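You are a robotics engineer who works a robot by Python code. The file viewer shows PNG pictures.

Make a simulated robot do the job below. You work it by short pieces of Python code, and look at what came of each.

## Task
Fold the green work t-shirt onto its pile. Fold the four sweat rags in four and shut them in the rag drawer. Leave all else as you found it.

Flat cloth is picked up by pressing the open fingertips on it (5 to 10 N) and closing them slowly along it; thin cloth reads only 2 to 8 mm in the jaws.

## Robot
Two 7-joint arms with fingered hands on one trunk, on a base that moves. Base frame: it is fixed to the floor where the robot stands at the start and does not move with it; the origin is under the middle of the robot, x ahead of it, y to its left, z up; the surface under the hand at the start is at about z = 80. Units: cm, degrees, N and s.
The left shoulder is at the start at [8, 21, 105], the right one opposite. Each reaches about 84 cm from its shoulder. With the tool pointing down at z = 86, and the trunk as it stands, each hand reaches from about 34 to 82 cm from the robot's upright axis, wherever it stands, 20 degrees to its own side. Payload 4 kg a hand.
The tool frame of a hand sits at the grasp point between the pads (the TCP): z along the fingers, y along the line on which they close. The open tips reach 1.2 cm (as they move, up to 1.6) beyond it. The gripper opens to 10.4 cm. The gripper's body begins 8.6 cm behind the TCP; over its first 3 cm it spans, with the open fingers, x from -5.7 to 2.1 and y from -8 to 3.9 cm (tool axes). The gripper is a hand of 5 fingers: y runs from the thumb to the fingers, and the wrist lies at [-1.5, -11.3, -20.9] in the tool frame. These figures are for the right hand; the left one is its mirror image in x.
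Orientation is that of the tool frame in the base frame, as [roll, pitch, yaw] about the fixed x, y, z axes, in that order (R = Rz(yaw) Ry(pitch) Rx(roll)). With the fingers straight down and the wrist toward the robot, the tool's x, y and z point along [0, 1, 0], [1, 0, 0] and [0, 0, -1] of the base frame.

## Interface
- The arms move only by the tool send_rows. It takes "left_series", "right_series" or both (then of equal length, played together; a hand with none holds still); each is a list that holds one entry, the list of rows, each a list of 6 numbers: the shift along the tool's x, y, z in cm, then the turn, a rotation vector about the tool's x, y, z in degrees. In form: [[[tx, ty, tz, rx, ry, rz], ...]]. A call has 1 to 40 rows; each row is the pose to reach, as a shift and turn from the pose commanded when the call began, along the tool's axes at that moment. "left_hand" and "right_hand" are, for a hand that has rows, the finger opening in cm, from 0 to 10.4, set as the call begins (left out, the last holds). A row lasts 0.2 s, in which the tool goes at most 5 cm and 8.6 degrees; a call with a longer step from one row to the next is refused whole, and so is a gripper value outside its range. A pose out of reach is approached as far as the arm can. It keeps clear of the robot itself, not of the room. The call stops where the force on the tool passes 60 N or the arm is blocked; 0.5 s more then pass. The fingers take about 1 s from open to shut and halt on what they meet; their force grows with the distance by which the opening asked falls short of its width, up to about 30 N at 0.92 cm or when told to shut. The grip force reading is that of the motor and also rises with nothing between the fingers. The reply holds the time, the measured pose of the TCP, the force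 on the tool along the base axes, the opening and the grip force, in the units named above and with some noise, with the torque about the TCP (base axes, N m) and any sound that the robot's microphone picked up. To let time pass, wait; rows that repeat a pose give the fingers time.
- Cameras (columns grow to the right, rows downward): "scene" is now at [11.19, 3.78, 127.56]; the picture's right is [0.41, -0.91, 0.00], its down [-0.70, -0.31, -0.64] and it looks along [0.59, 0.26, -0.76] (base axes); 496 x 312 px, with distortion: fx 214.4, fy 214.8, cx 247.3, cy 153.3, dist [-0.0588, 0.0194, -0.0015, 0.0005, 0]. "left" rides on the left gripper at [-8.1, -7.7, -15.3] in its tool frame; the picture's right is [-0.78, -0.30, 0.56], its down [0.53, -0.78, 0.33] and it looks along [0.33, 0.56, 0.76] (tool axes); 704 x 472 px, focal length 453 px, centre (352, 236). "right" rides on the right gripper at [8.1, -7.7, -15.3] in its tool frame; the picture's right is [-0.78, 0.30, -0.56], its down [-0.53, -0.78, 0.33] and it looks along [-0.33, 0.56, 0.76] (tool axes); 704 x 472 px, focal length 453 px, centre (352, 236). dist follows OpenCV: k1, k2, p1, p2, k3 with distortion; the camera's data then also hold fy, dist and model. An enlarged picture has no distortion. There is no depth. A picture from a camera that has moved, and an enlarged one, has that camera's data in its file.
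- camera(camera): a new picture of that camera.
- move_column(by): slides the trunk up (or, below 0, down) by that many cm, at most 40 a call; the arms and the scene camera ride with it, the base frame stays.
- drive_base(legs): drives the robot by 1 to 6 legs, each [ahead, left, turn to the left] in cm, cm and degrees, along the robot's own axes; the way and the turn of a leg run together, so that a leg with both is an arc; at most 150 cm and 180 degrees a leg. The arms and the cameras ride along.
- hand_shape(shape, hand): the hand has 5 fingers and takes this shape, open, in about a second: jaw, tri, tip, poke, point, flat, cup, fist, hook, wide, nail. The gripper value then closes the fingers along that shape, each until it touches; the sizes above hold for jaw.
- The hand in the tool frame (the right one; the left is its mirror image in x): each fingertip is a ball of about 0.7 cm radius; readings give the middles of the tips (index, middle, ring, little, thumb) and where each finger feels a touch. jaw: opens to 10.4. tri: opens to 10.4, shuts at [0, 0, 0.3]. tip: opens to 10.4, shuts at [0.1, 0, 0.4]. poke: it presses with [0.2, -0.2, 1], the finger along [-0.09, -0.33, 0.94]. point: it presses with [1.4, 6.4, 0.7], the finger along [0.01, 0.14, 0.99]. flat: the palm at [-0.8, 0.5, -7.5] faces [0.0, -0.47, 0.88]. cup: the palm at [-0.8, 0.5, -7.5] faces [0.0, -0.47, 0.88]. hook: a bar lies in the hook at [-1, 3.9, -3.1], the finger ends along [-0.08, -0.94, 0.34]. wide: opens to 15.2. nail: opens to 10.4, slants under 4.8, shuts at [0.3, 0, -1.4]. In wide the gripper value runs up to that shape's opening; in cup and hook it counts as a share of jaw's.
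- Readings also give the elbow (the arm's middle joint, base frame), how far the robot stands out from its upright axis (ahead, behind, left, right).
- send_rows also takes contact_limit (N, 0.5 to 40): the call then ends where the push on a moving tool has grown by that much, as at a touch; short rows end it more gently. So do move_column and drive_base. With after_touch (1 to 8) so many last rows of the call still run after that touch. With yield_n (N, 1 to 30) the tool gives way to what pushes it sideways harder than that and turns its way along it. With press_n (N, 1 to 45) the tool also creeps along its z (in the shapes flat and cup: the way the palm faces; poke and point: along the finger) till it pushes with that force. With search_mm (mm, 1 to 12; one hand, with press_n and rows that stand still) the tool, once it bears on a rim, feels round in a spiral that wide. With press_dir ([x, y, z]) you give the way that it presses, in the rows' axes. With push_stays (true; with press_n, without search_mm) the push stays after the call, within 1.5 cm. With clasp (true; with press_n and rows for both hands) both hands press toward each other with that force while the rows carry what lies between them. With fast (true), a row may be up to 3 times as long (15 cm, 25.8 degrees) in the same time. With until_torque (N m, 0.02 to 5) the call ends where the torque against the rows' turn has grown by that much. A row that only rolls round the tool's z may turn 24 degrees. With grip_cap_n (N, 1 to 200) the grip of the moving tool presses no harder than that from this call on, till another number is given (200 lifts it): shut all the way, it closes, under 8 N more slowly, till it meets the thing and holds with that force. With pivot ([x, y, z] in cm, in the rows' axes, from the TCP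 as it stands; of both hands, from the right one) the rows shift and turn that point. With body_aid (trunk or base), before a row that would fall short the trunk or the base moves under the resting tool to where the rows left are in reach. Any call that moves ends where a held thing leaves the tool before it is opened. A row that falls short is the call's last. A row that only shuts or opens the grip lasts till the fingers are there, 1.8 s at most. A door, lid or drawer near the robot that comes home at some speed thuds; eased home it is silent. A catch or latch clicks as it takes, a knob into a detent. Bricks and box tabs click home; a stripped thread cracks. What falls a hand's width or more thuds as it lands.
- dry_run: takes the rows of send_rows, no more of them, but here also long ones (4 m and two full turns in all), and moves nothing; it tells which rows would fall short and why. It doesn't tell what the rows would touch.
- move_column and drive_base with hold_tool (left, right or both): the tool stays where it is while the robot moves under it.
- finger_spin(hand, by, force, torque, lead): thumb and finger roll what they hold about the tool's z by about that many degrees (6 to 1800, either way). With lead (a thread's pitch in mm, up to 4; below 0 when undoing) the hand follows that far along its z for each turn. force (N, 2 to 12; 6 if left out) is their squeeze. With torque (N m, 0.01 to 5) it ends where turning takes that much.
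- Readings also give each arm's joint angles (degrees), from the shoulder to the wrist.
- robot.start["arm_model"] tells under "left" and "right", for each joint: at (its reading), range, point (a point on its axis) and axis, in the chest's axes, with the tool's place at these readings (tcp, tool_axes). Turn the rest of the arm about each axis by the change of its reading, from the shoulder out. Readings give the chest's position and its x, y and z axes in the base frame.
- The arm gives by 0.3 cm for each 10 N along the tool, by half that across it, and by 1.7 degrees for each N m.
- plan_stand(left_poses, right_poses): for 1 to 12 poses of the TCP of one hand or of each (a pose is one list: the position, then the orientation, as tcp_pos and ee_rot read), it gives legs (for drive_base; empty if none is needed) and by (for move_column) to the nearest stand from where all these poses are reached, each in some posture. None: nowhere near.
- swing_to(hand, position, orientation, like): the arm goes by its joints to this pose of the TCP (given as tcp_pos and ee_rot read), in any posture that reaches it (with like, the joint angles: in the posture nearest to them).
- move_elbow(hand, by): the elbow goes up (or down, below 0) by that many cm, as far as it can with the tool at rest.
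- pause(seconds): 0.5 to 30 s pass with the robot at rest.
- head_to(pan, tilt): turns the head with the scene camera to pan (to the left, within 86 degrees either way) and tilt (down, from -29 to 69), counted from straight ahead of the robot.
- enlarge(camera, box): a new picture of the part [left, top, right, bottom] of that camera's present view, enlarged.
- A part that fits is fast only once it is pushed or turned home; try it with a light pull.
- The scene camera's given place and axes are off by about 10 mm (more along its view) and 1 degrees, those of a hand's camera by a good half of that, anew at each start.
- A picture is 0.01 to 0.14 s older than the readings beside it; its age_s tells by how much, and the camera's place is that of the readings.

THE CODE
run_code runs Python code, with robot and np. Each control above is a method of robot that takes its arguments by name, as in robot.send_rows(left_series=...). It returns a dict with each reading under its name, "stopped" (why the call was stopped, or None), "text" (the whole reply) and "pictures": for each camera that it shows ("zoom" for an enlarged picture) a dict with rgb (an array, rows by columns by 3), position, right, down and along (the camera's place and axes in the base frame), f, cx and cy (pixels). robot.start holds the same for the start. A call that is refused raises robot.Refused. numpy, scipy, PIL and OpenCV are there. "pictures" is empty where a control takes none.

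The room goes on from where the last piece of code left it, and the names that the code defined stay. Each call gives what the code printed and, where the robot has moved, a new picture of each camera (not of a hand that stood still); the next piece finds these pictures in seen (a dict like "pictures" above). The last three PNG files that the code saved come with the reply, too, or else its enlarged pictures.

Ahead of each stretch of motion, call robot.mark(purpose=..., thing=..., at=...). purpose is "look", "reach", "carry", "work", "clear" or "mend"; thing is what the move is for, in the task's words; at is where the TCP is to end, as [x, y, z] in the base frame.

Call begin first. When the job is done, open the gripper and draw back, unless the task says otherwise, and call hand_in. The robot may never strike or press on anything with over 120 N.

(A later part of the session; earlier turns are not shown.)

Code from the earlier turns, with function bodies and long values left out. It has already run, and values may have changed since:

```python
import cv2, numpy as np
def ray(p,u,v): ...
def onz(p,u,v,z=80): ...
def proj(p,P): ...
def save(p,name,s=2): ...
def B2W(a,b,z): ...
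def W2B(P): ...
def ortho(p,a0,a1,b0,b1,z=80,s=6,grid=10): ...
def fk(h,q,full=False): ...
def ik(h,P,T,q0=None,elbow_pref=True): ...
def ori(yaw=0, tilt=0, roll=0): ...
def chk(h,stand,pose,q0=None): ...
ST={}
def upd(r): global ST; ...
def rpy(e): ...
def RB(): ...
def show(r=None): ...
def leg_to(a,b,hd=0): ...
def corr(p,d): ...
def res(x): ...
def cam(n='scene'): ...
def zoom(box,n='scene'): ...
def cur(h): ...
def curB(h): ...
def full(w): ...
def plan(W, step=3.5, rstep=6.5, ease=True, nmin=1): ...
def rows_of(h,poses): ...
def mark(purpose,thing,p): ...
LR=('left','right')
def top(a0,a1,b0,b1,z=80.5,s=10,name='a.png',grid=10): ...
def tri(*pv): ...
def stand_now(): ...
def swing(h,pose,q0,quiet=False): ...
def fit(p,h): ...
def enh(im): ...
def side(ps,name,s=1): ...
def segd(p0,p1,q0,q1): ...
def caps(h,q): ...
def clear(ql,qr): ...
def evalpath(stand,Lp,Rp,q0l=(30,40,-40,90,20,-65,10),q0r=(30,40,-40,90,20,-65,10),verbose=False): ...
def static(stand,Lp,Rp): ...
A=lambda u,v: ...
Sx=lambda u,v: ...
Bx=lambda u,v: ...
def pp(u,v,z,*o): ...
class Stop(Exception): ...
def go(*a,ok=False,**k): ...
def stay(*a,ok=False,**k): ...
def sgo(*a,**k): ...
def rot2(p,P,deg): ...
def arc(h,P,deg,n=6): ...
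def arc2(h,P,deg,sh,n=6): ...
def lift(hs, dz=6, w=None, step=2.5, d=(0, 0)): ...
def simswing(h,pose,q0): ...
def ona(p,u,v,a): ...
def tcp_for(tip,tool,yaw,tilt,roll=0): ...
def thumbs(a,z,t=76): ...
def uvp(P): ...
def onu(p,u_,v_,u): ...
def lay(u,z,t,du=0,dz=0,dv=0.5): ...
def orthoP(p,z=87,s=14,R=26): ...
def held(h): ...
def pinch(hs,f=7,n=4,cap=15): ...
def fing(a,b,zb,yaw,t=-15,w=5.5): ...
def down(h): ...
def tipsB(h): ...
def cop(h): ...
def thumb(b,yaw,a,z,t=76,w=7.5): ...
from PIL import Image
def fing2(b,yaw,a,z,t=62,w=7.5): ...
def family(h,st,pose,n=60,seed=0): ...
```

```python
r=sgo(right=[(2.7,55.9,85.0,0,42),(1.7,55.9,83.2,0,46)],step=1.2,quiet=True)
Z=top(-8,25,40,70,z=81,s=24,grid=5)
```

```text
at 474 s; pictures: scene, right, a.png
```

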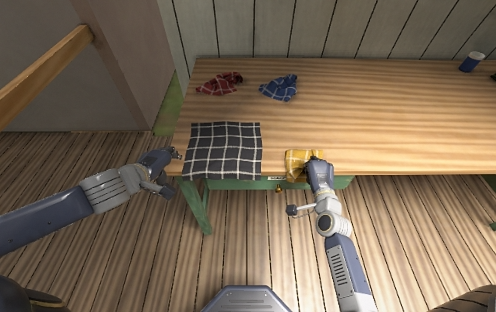

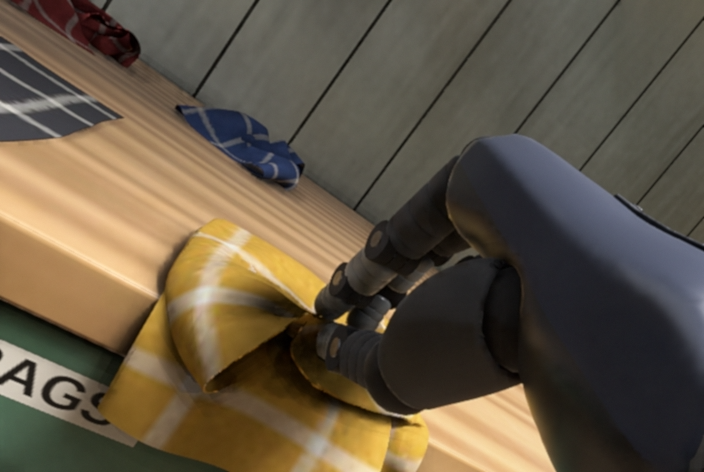

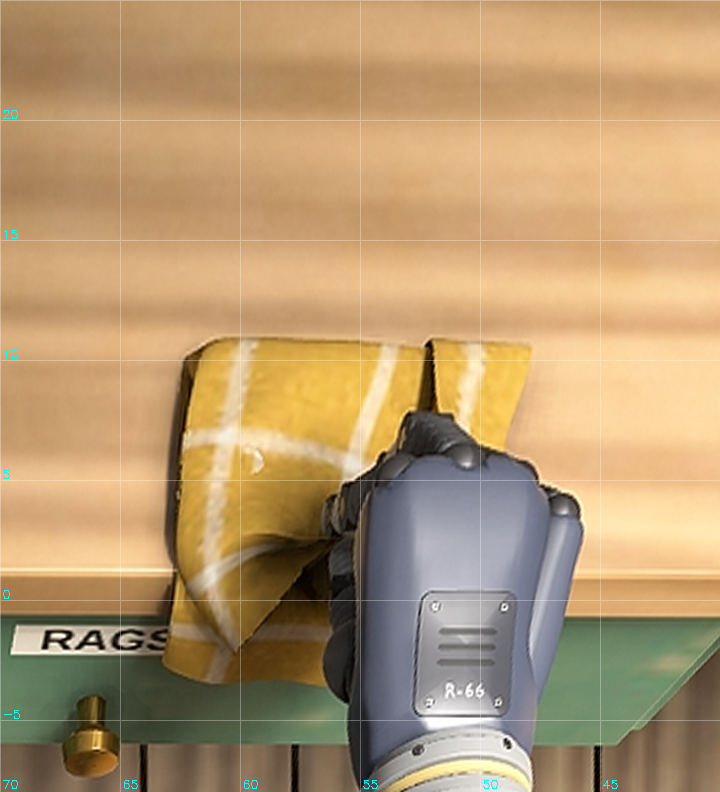

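```python
r=go(right=[fing2(55.9,0,2.9,82.9,42,5),fing2(55.9,0,3.6,81.7,34,5)],rh=5,step=1.5,rstep=6,ease=False,quiet=True,ok=True)
print(r['stopped'],tipsB('right'),ST['right_wrist_force'])
Z=top(-8,25,40,70,z=81,s=24,grid=5)
```

```text
None [[ 3.7 56.5 81.8]
 [ 3.7 54.8 81.8]
 [ 3.5 53.2 82.2]
 [ 3.1 51.6 83.4]
 [-1.7 55.9 78.3]] [-0.5, 0.3, 0.1]
at 475 s; pictures: scene, right, a.png
```

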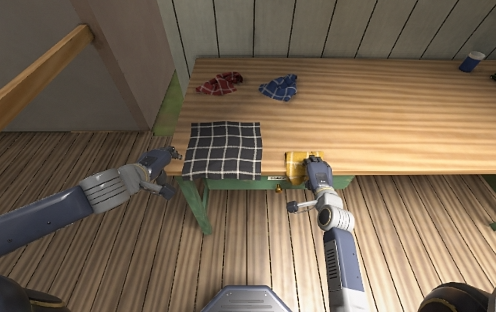

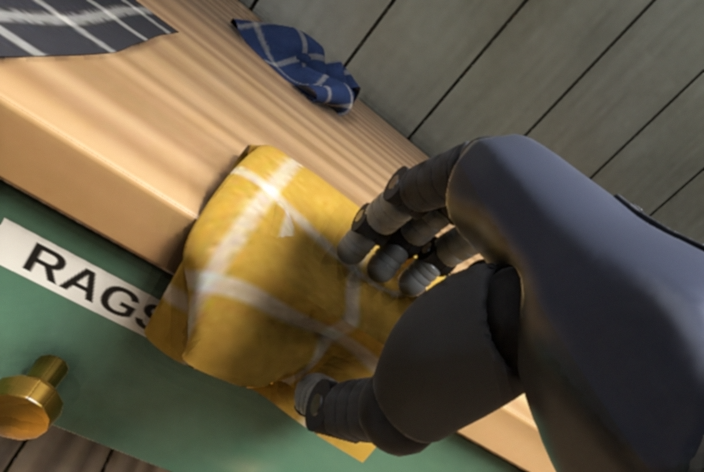

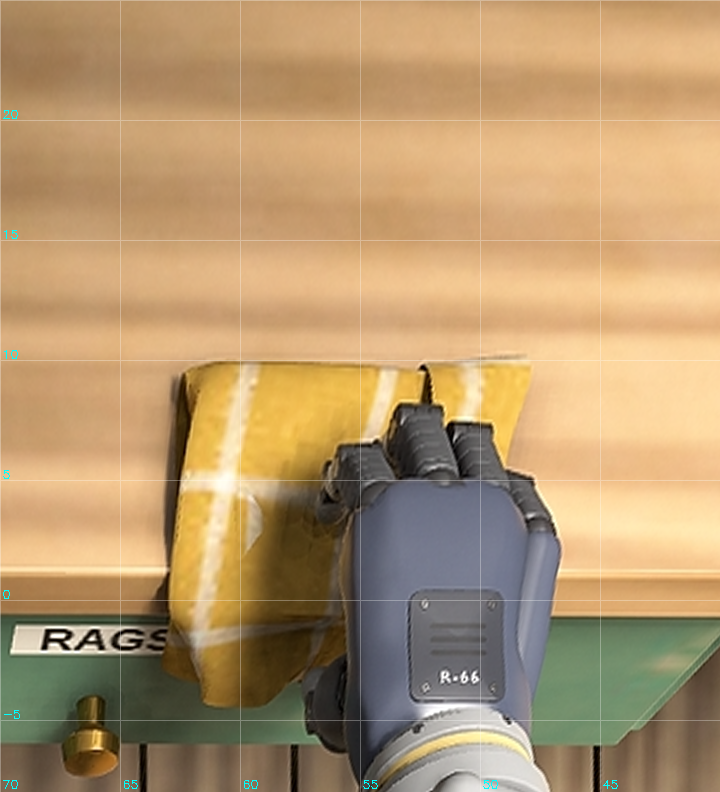

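```python
mark('work','yellow sweat rag (slide it onto the bench)',fing2(55.9,0,11,81.2,-7,5))
r=go(right=[fing2(55.9,0,3.7,81.2,33,5)],step=0.5,press_n=4,press_dir=down('right'),quiet=True)
z=tipsB('right')[0,2];print(z,ST['right_wrist_force'])
r=sgo(right=[fing2(55.9,0,4.0,z,15,5),fing2(55.9,0,5.2,z,-3,5),fing2(55.9,0,8,z,-7,5),fing2(55.9,0,11,z,-7,5)],step=1.3,rstep=6,press_n=5,press_dir=down('right'),quiet=True)
print(tipsB('right'),ST['right_wrist_force'])
mark('clear','yellow sweat rag',(12,66,90))
c=curB('right')
r=sgo(right=[(c[0],c[1],85,0,-5),(12,66,91,10,3)],rh=3.8,step=3,quiet=True)
Z=top(-5,25,40,70,z=81,s=24,grid=5)
```

```text
80.9 [-0.8, -1.0, 3.4]
[[10.7 56.4 80.2]
 [10.8 54.8 80.3]
 [10.6 53.2 80.7]
 [11.  51.6 81.8]
 [ 4.1 55.9 80.9]] [-5.0, -1.3, 24.4]
t 480.8 stop stopped in row 4 (right hand): the held thing left the tool; the commanded pose is now the measured one | base [-52.32  76.72] hd -0.1 chest z 120.71
  left [-6.26 98.44 90.54] F [-0.39 -0.5  -0.8 ] w 10.17 g 0.0 q [  78.   74. -113.  122.   22.  -46.   60.] el [-39. 126. 113.]
  right [ 7.25 55.98 84.25] F [ 0.18 -0.38  0.3 ] w 3.78 g 0.0 q [ 17.  35. -23.  76.  10. -79.   7.] el [-30.  51.  95.]
  >> right joints allow a turn about the tool's z of: [110.0, -90.0]
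  >> stopped in row 4 (right hand): the held thing left the tool; the commanded pose is now the measured one
Traceback (most recent call last):
  File "code133", line 8, in <module>
    r=sgo(right=[(c[0],c[1],85,0,-5),(12,66,91,10,3)],rh=3.8,step=3,quiet=True)
  File "code47", line 18, in sgo
    return go(*a,**k)
  File "code47", line 6, in go
    if not k.get('dry') and r['stopped'] and not ok: raise Stop(r['stopped'])
                                                     ^^^^^^^^^^^^^^^^^^^^^^^^
Stop: stopped in row 4 (right hand): the held thing left the tool; the commanded pose is now the measured one
at 481 s; pictures: scene, right
```

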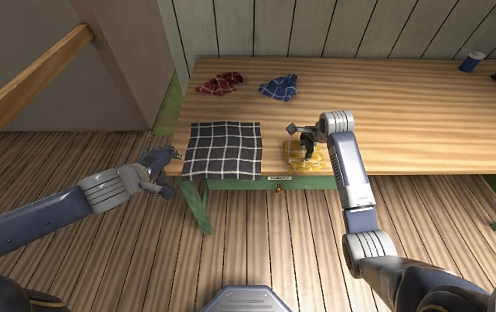

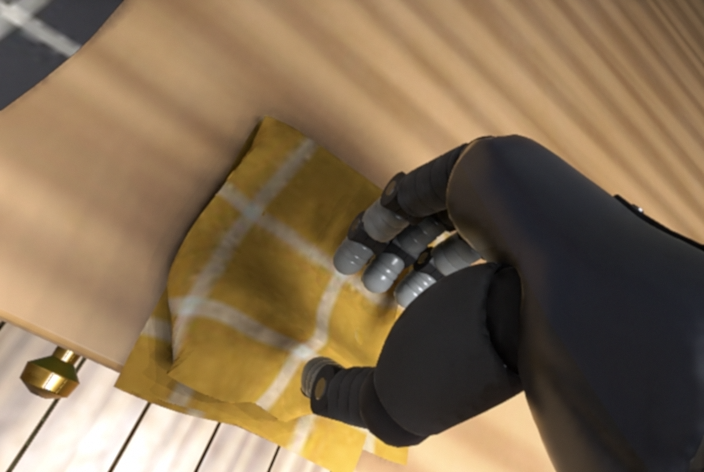

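```python
mark('reach','black sweat rag',(15,72,92))
r=sgo(right=[(8,60,89,5,0),(10,69,92,14,5)],step=3.5,quiet=True)
Z=top(-5,25,40,70,z=81,s=24,grid=5)
```

```text
at 483 s; pictures: scene, right, a.png
```

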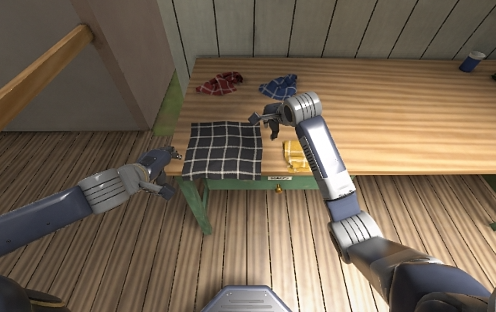

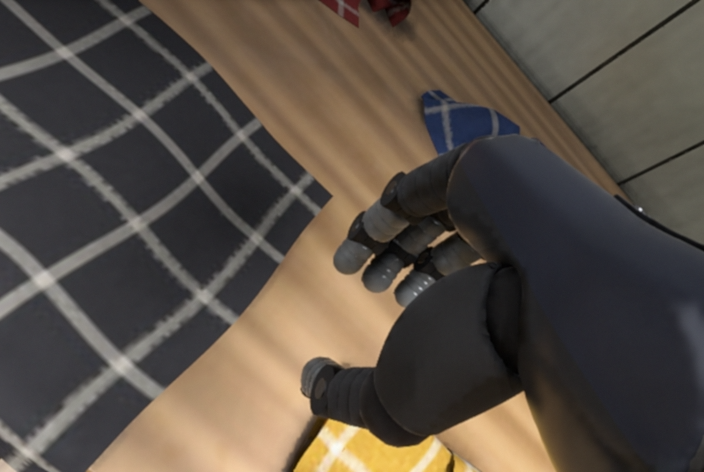

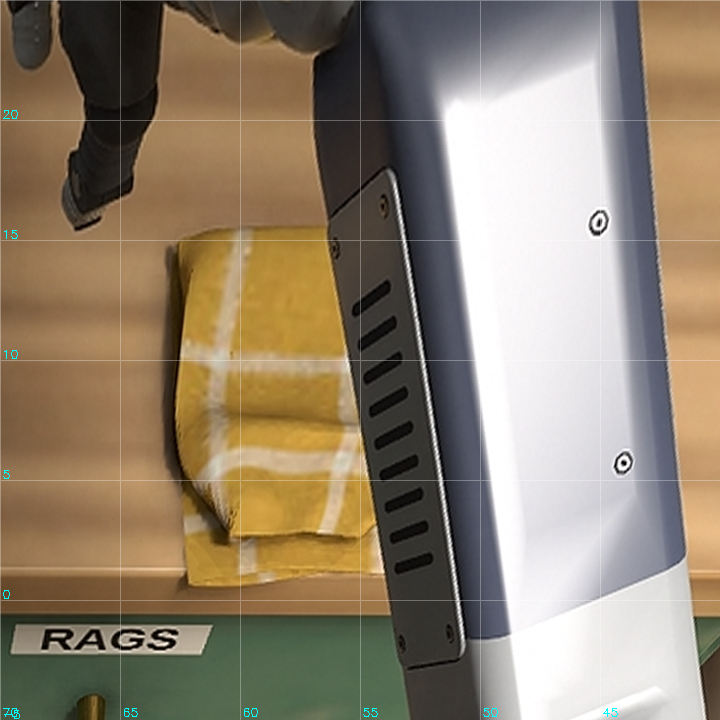

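```python
def two(a,z,t=0.3,bl=97.0,br=73.9,y=12,da=0,dz=0): return (a,bl,z,-y,t,0),(a+da,br,z+dz,y,t,0)
def go2(W,**k): return sgo([w[0] for w in W],[w[1] for w in W],**k)
mark('reach','black sweat rag',(11,85,81.3))
r=go2([two(8,88,4),two(10.5,83.5),two(10.5,81.6)],lh=3.8,step=3,quiet=True)
mark('work','black sweat rag (draw it back onto the bench)',(15.2,85,81))
stay(LR,4,press_n=6,quiet=True);cl,cr=curB('left'),curB('right');print(cl,cr)
r=sgo([(cl[0]+4.6,*cl[1:])],[(cr[0]+4.6,*cr[1:])],step=1.5,press_n=6,quiet=True)
print(ST['left_wrist_force'],ST['right_wrist_force'])
mark('reach','black sweat rag',(5.6,85,81.7))
r=go2([two(14.5,83.5),two(9,85.5),two(6,84.5)],step=3,quiet=True,ok=True);print(r['stopped'])
Z=top(-5,35,65,107,z=80.2,s=20,grid=5)
```

```text
[ 10.39  97.03  80.94 -12.25   0.3    0.1 ] [10.51 73.77 81.09 11.75  0.4  -0.1 ]
[-1.7, -0.1, 5.4] [-1.7, -0.9, 5.8]
None
at 491 s; pictures: scene, right, left, a.png
```

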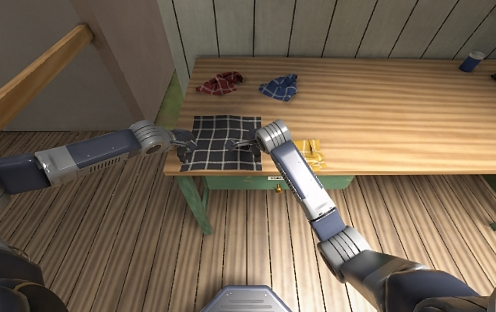

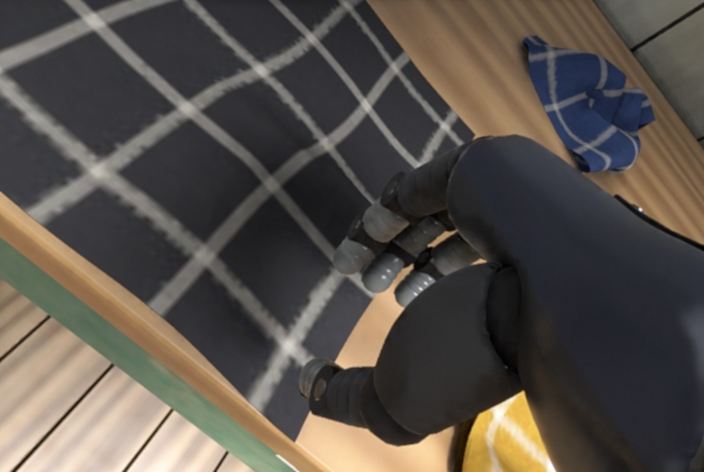

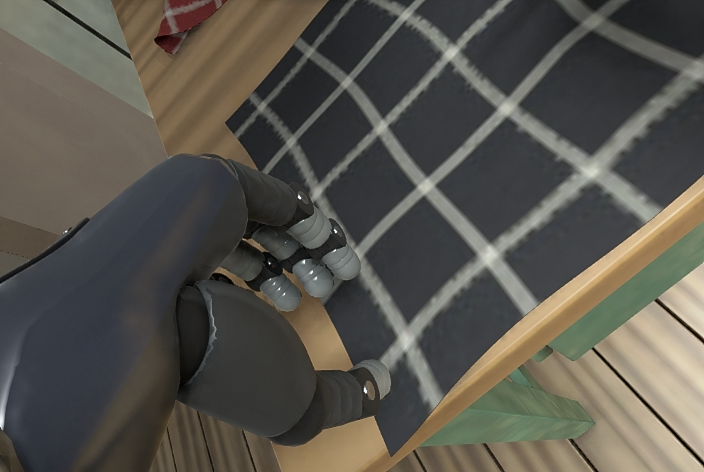

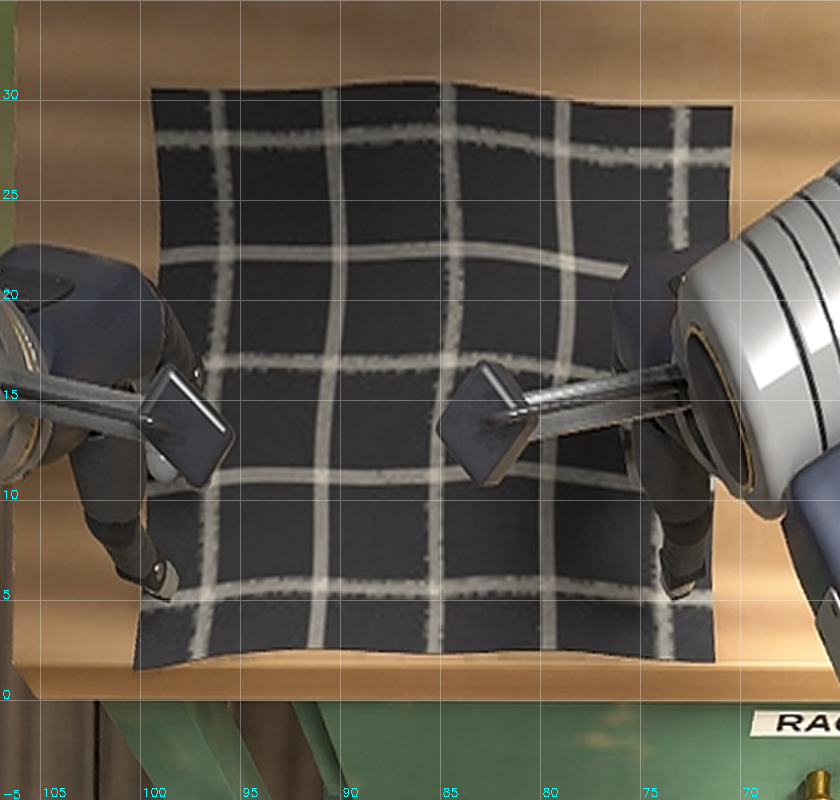

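```python
def two(a,z,t=0.3,bl=97.1,br=74.3,y=12,da=0,dz=0): return (a,bl,z,-y,t,0),(a+da,br,z+dz,y,t,0)
r=go2([two(5.55,81.6)],step=2.5,quiet=True)
mark('work','black sweat rag (first fold)',(2,85.7,83))
pinch(LR,7)
r=stay(LR,2,w=0,grip_cap_n=10,quiet=True);print([held(h) for h in LR],ST['left_grasp_force'],ST['right_grasp_force'])
r=go2([two(5.8,85,2,97.0,74.4),two(7,91,8,96.9,74.5)],step=2,quiet=True,ok=True)
print(r['stopped'],[held(h) for h in LR])
Zs=zoom([165,90,285,190]);save(Zs,'b.png',2)
```

```text
gap after closing [1.48, 1.34] [3.1, 6.6]
[1.17, 1.28] 10.8 9.9
None [1.17, 1.32]
at 499 s; pictures: scene, right, left, b.png
```

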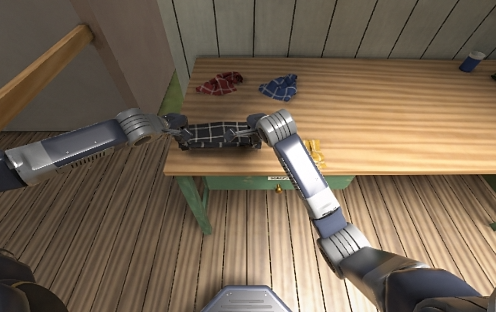

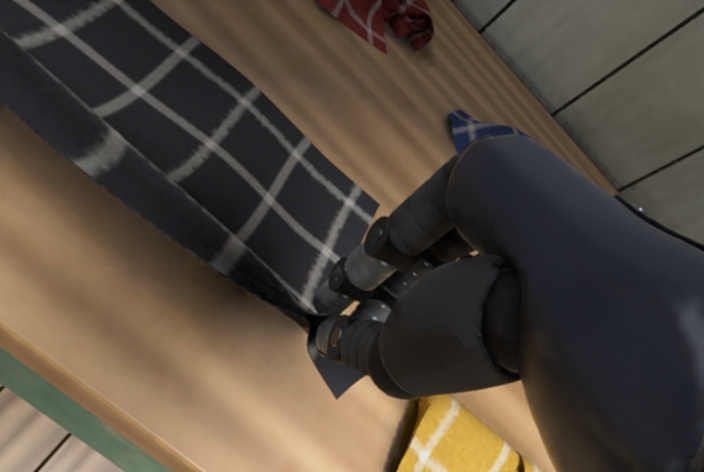

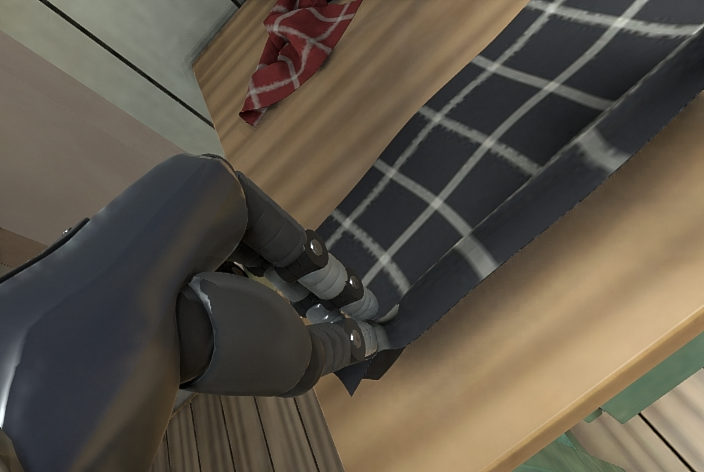

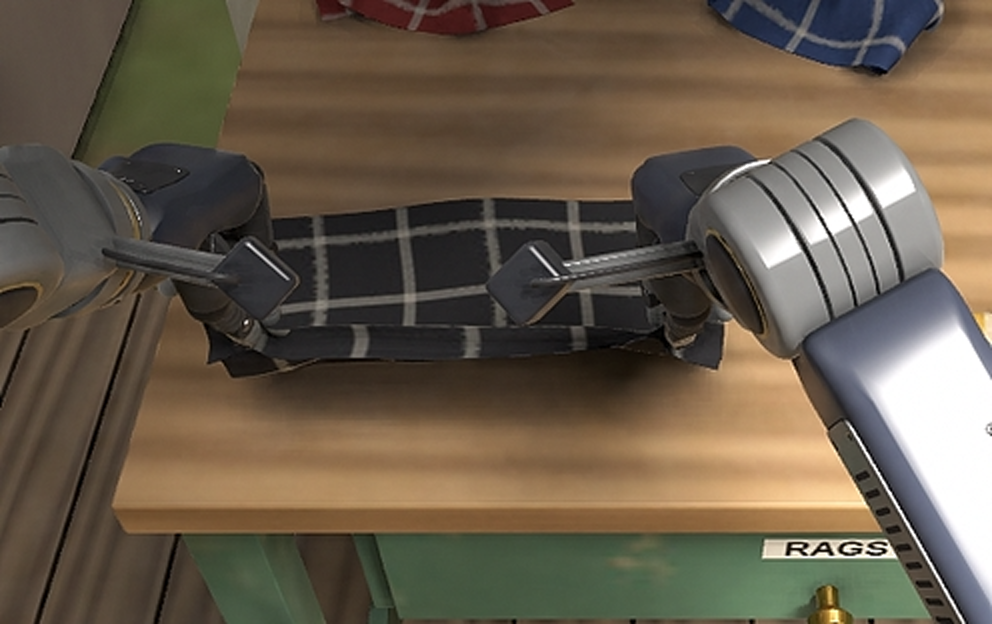

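```python
def two(a,z,t=0.3,bl=96.9,br=74.5,y=12,da=0,dz=0): return (a,bl,z,-y,t,0),(a+da,br,z+dz,y,t,0)
r=go2([two(5,98,14),two(-2,103.3,22),two(-7,102.8,26),two(-5.5,100.5,26)],step=3,quiet=True)
print([held(h) for h in LR])
Zs=zoom([150,130,300,230]);save(Zs,'b.png',2)
```

```text
[1.14, 1.25]
at 505 s; pictures: scene, right, left, b.png
```

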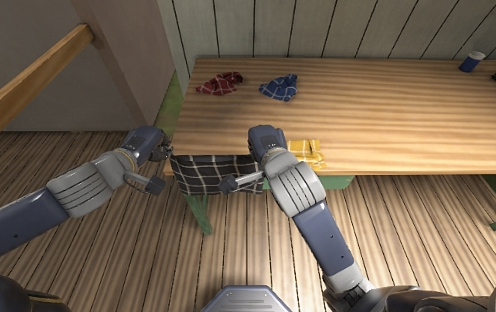

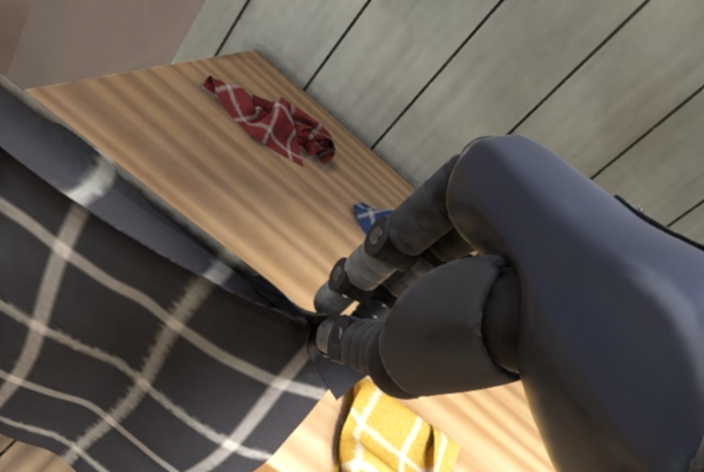

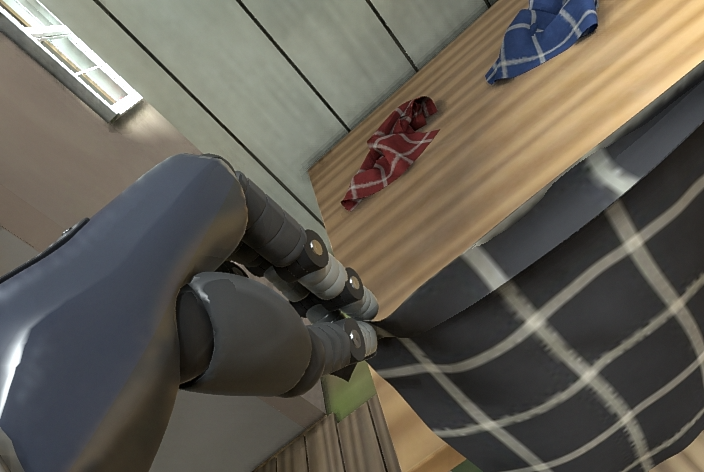

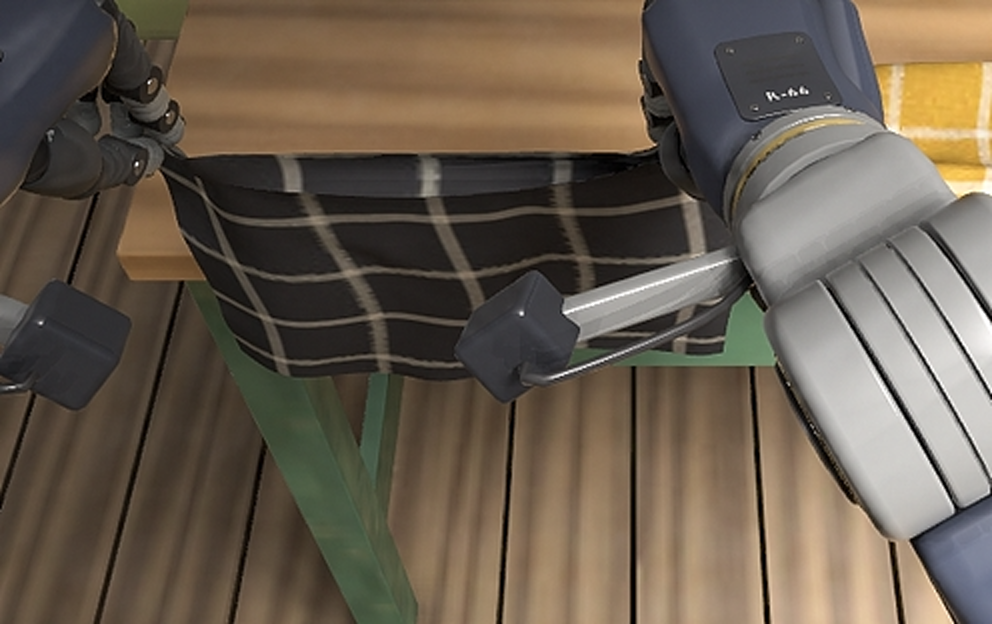

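```python
r=go2([two(1.5,99.5,25),two(8,97.2,24),two(14,92.7,23),two(18.3,89.4,22)],step=2.2,quiet=True)
print([held(h) for h in LR])
Z=top(-8,32,65,107,z=80.2,s=20,grid=5)
```

```text
[1.14, 1.25]
at 512 s; pictures: scene, right, left, a.png
```

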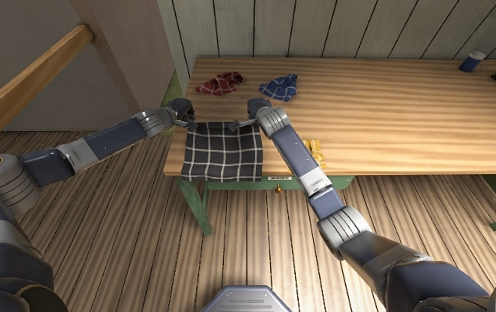

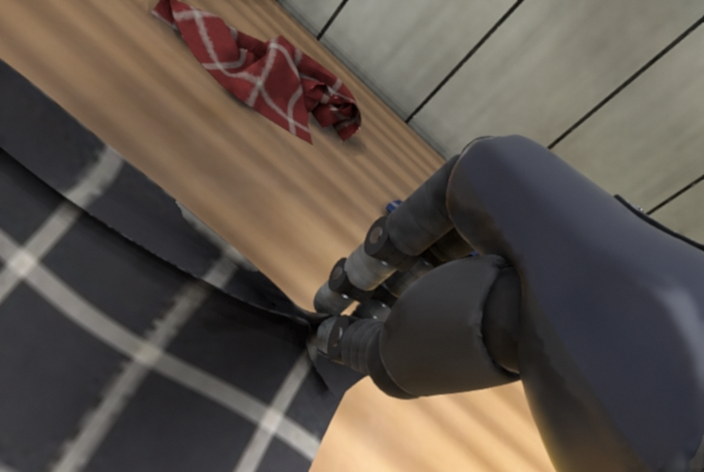

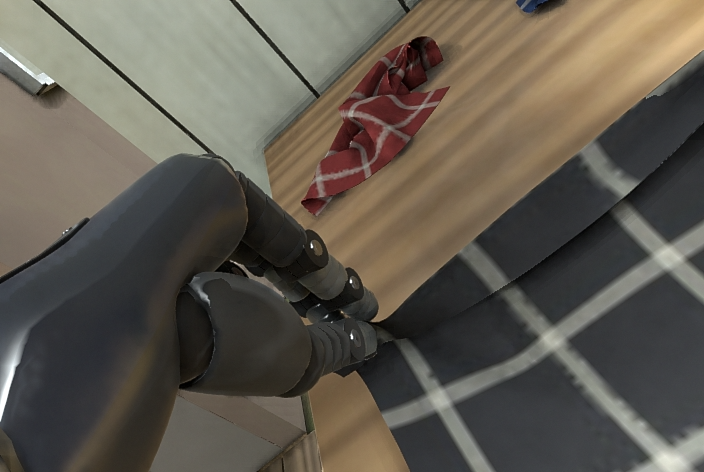

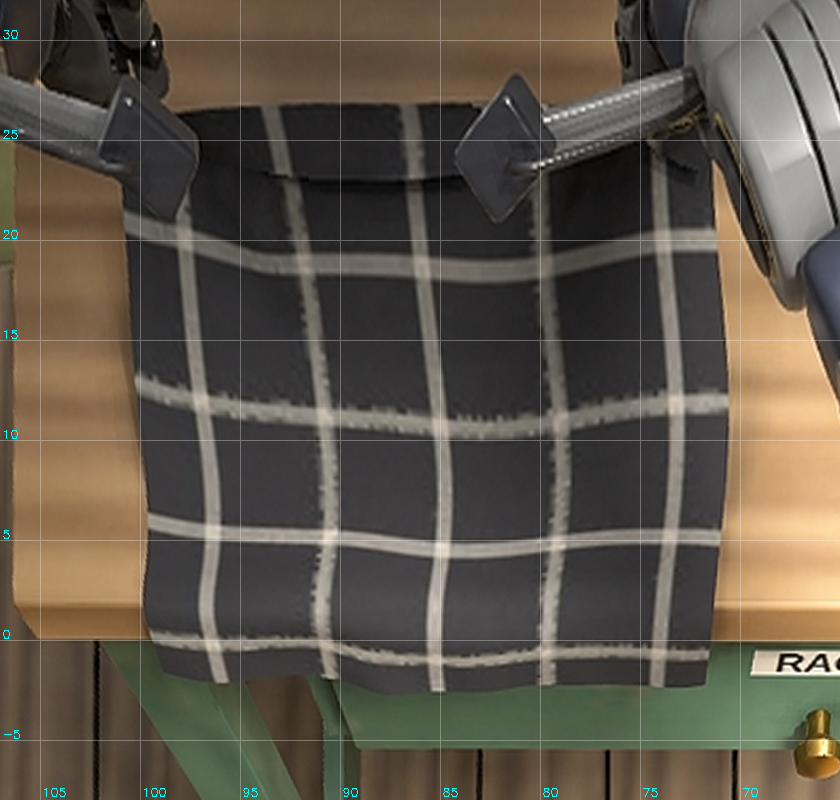

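```python
r=go2([two(18.9,89.3,22),two(15,89.7,24),two(9.5,88.4,30),two(4.8,86,38),two(2.8,84.4,43),two(2.0,83.2,46)],step=1.9,quiet=True)
Z=top(-8,22,65,107,z=80.8,s=20,grid=5)
```

```text
at 517 s; pictures: scene, right, left, a.png
```

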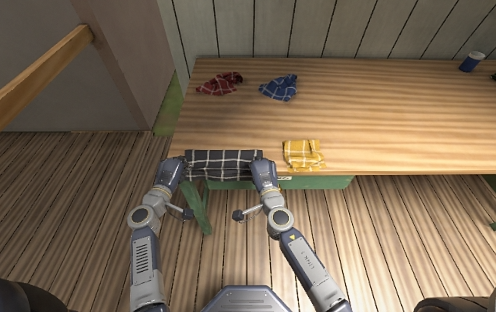

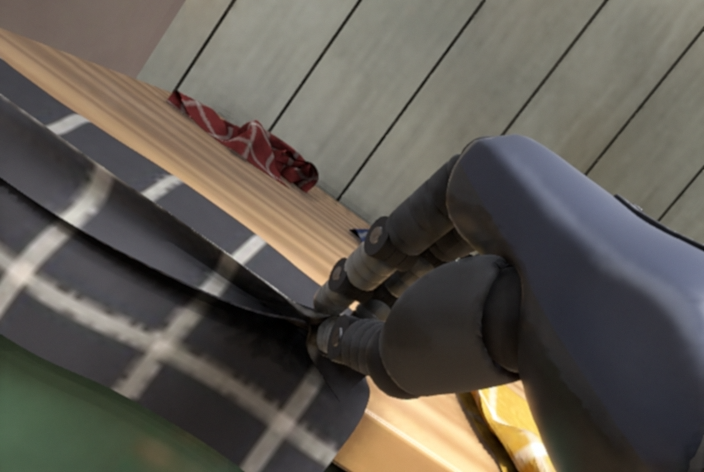

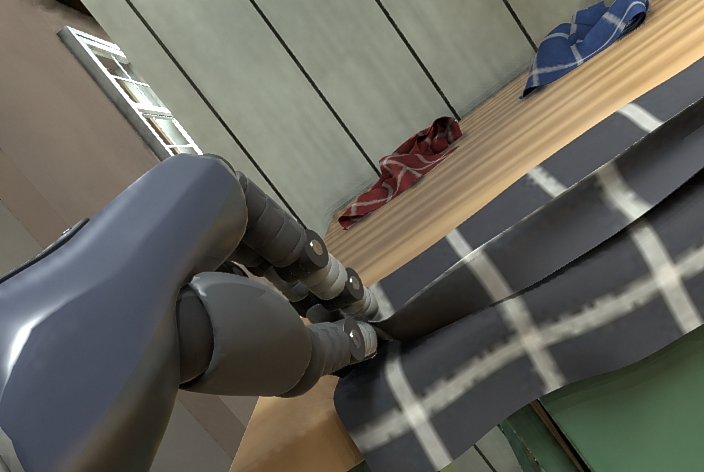

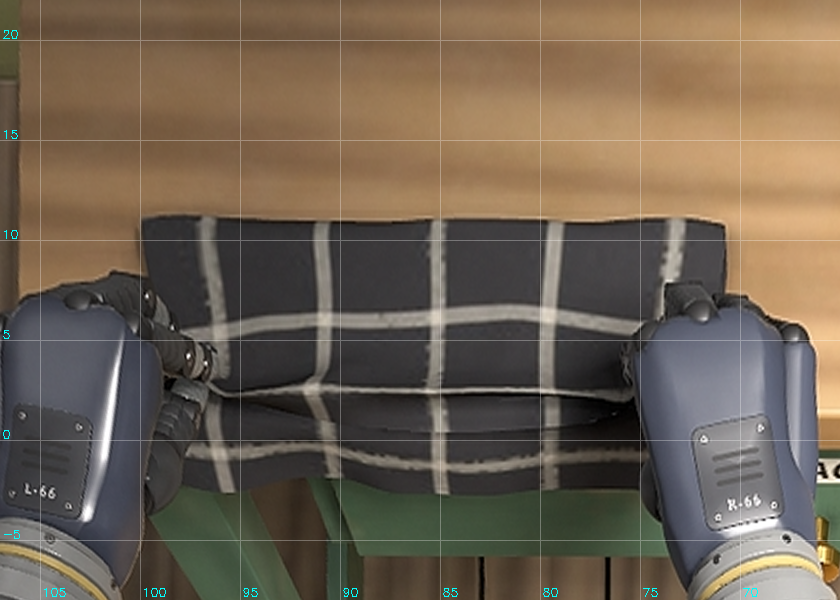

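```python
def f2(a,z,t,bl=96.6,br=74.8,y=12,w=5): return fing2(bl,-y,a,z,t,w),fing2(br,y,a,z,t,w)
r=go([f2(2.9,82.8,42)[0],f2(3.6,81.3,34)[0]],[f2(2.9,82.8,42)[1],f2(3.6,81.3,34)[1]],lh=5,rh=5,step=1.5,rstep=6,ease=False,quiet=True,ok=True)
print(r['stopped'],tipsB('left')[[0,1,4]],tipsB('right')[[0,1,4]],ST['left_wrist_force'],ST['right_wrist_force'])
Z=top(-8,22,65,107,z=80.8,s=20,grid=5)
```

```text
None [[ 3.6 96.1 81.3]
 [ 4.  97.9 81.3]
 [-1.5 97.9 77.8]] [[ 3.6 75.5 81.5]
 [ 4.  73.8 81.4]
 [-1.6 73.8 77.9]] [-0.4, 0.9, -0.4] [-0.2, 0.1, -0.7]
at 518 s; pictures: scene, right, left, a.png
```

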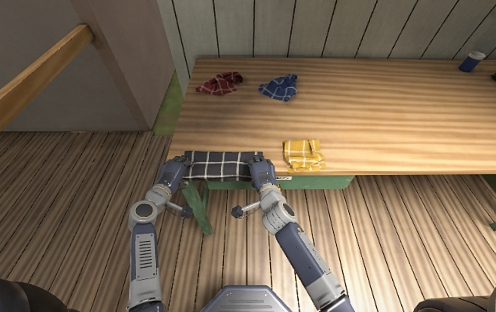

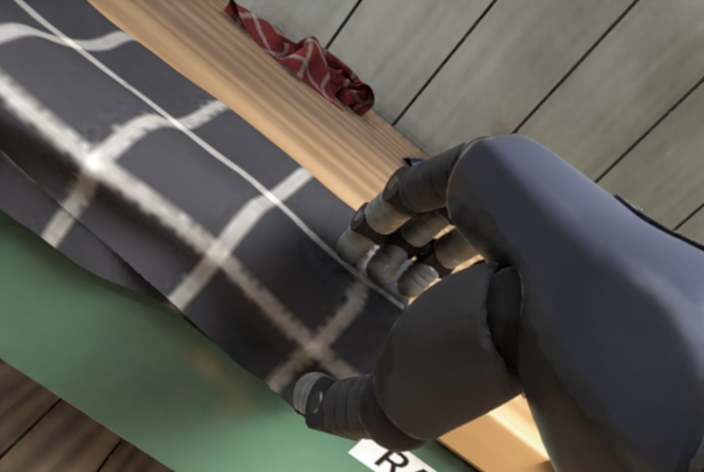

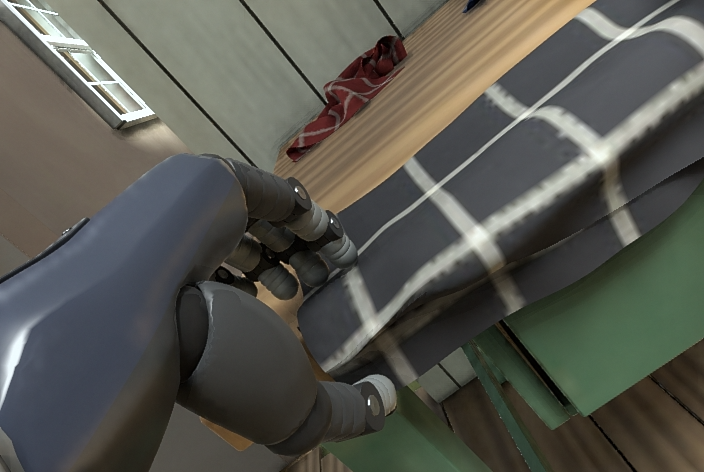

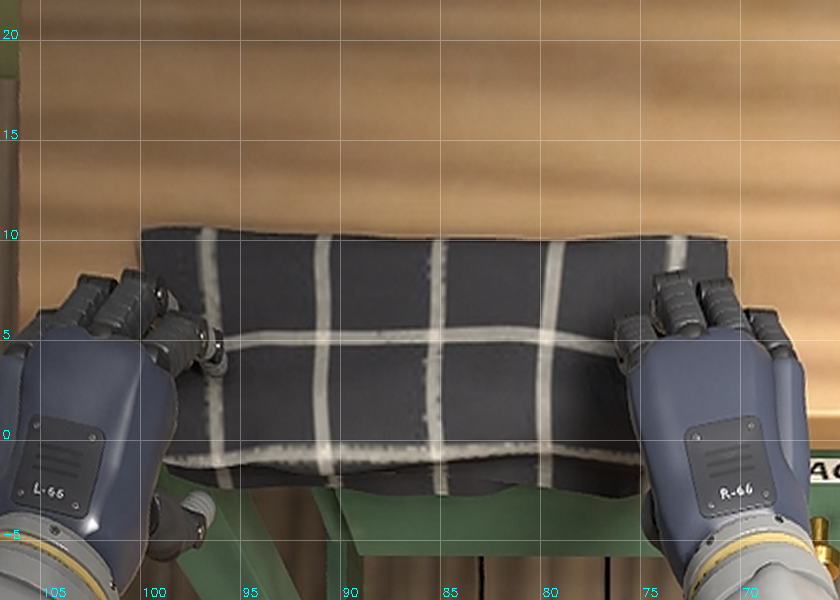

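```python
def gam(Z,name,g=0.55,s=1.4):
    im=np.clip(255*(Z['rgb']/255.)**g,0,255).astype(np.uint8);im=Image.fromarray(im);im.resize((int(im.width*s),int(im.height*s)),Image.BICUBIC).save(name)
gam(zoom([280,200,580,430],'left'),'a.png');gam(zoom([165,150,235,195]),'b.png',s=2)
```

```text
at 518 s; pictures: a.png, b.png
```

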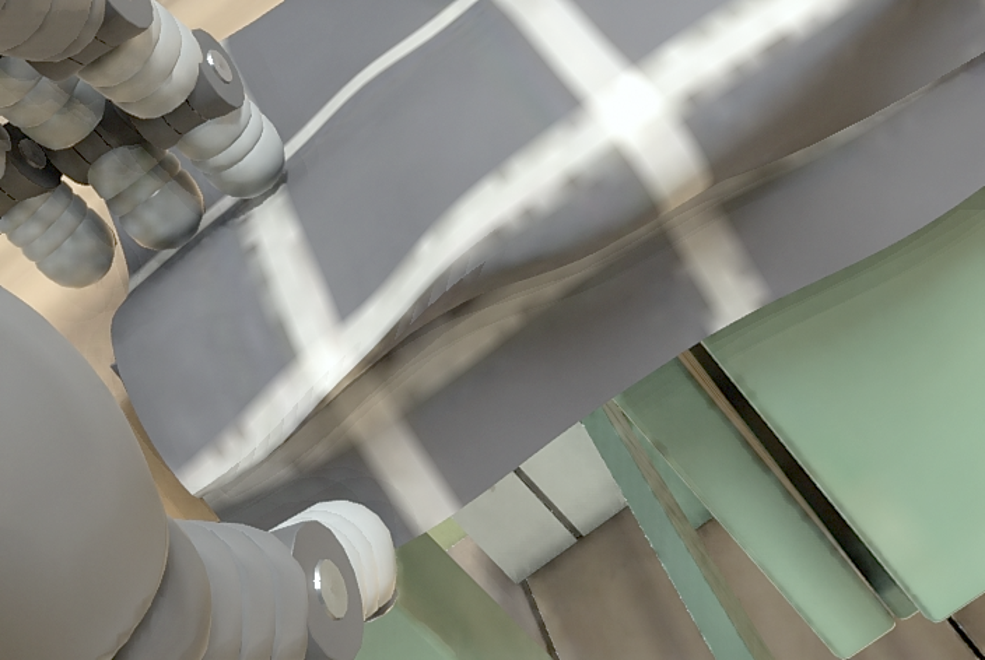

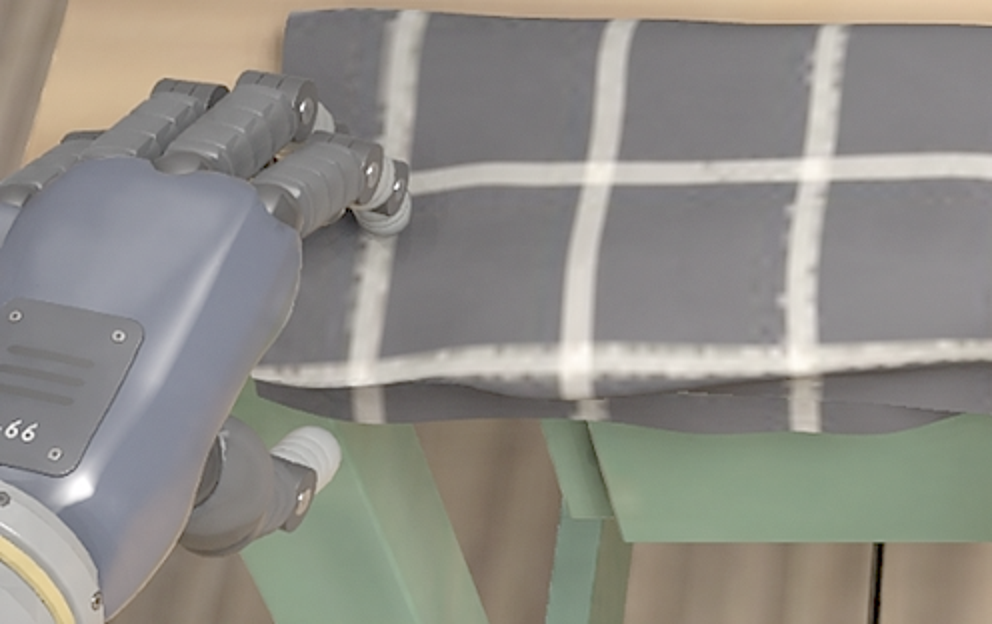

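```python
mark('work','black sweat rag (slide it onto the bench)',(5,85.7,79))
W=[f2(3.6,81.1,32,w=8.5)]
r=go([w[0] for w in W],[w[1] for w in W],lh=8.5,rh=8.5,step=1.2,ease=False,quiet=True,ok=True)
for h in LR: print(tipsB(h)[[0,1,4]].ravel(),ST[h+'_wrist_force'])
print(down('left'),down('right'))
r=stay(LR,3,press_n=4,press_dir=[0,-0.53,0.85],quiet=True)
cl,cr=curB('left'),curB('right')
r=sgo([(cl[0]+4.4,*cl[1:])],[(cr[0]+4.4,*cr[1:])],step=1.2,press_n=4,press_dir=[0,-0.53,0.85],quiet=True)
for h in LR: print(tipsB(h)[[0,1,4]].ravel(),ST[h+'_wrist_force'])
Z=top(-8,22,65,107,z=80.8,s=20,grid=5)
```

```text
[ 3.3 95.9 81.1  3.7 97.6 80.9 -4.9 98.2 75.8] [-0.2, 0.2, 0.1]
[ 3.5 75.3 81.   3.9 73.7 81.1 -4.8 73.  75.9] [1.0, -0.4, -0.6]
[0.0034906514152237, -0.5269525851016421, 0.8498875151497366] [2.7755575615628914e-17, -0.5254716510722677, 0.8508111094240511]
[ 7.7 95.9 80.5  8.1 97.5 80.6 -0.6 98.2 75.3] [-0.2, -0.1, 4.5]
[ 8.  75.4 80.7  8.4 73.7 80.7 -0.3 73.  75.4] [-1.4, 0.6, 4.7]
at 522 s; pictures: scene, right, left, a.png
```

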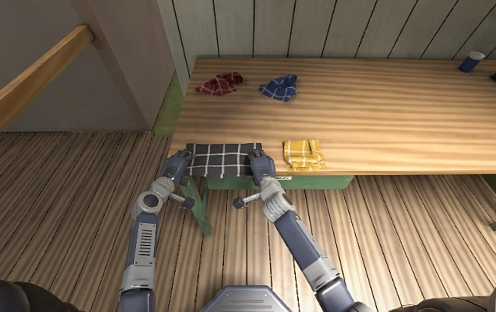

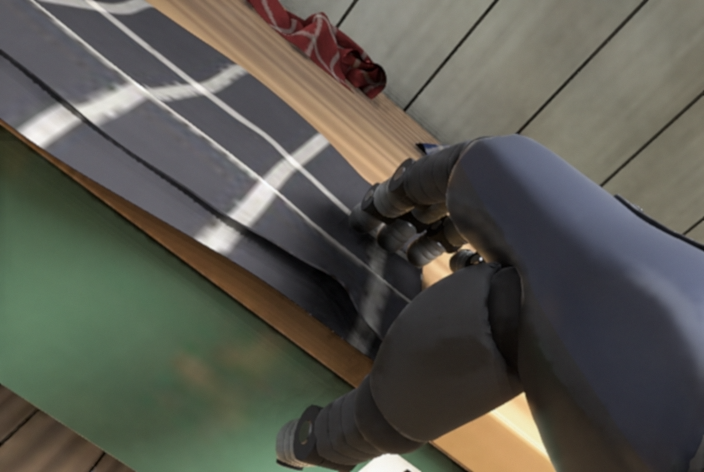

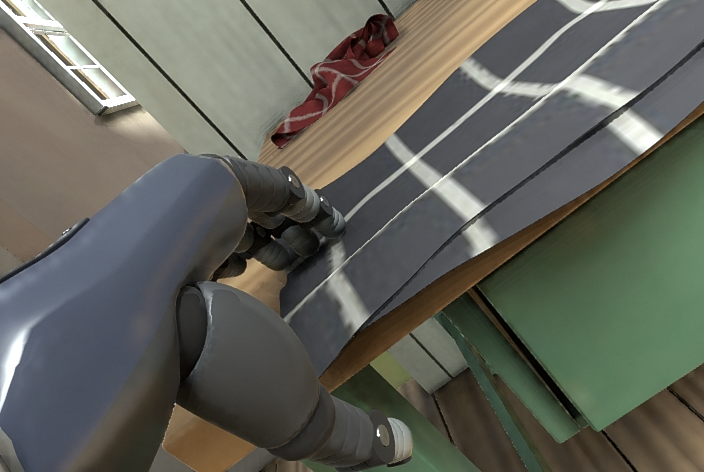

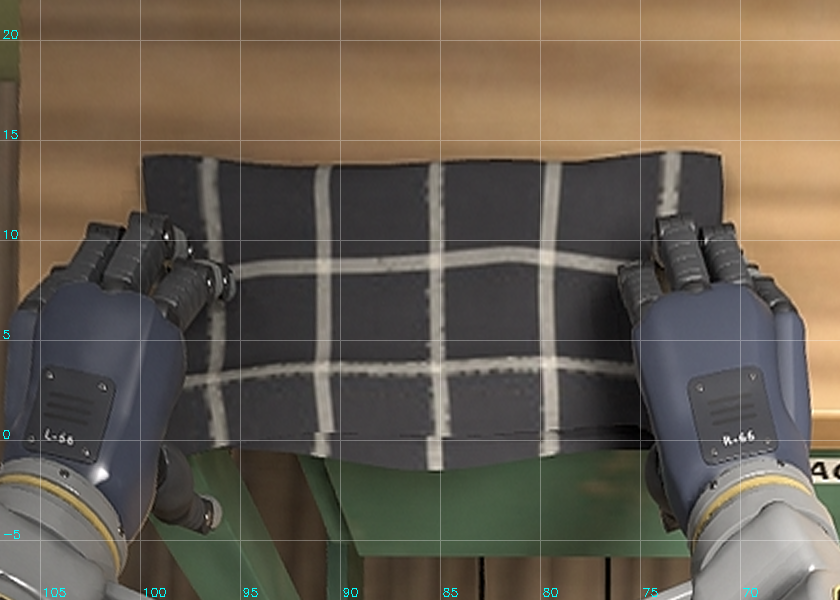

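```python
mark('reach','black sweat rag',(7.0,96.3,81.8))
cl,cr=curB('left'),curB('right')
L=[(cl[0]-1.5,cl[1],cl[2]+3.5,-14,28,0),(3,97,88,-45,12,0),(6.8,96.4,85.5,-85,1,0),(7.0,96.3,81.8,-90,0.3,0)]
R=[(cr[0]-1.5,cr[1],cr[2]+3.5,12,30,0),(-3,66,89,12,26,0),(-7,58,92,12,22,0),(-8,56,93,12,22,0)]
r=sgo(L,R,lh=3.8,rh=3.8,step=3,rstep=7.5,quiet=True,ok=True);print(r['stopped'],curB('left'),tipsB('left'))
Z=top(-8,22,65,107,z=80.4,s=20,grid=5)
```

```text
None [  7.08  96.31  81.54 -89.75   0.1   -0.5 ] [[ 6.5 93.6 81.2]
 [ 8.3 93.7 81.1]
 [ 9.8 93.6 81.5]
 [11.4 93.6 82.6]
 [ 7.1 99.  81.2]]
at 526 s; pictures: scene, right, left, a.png
```

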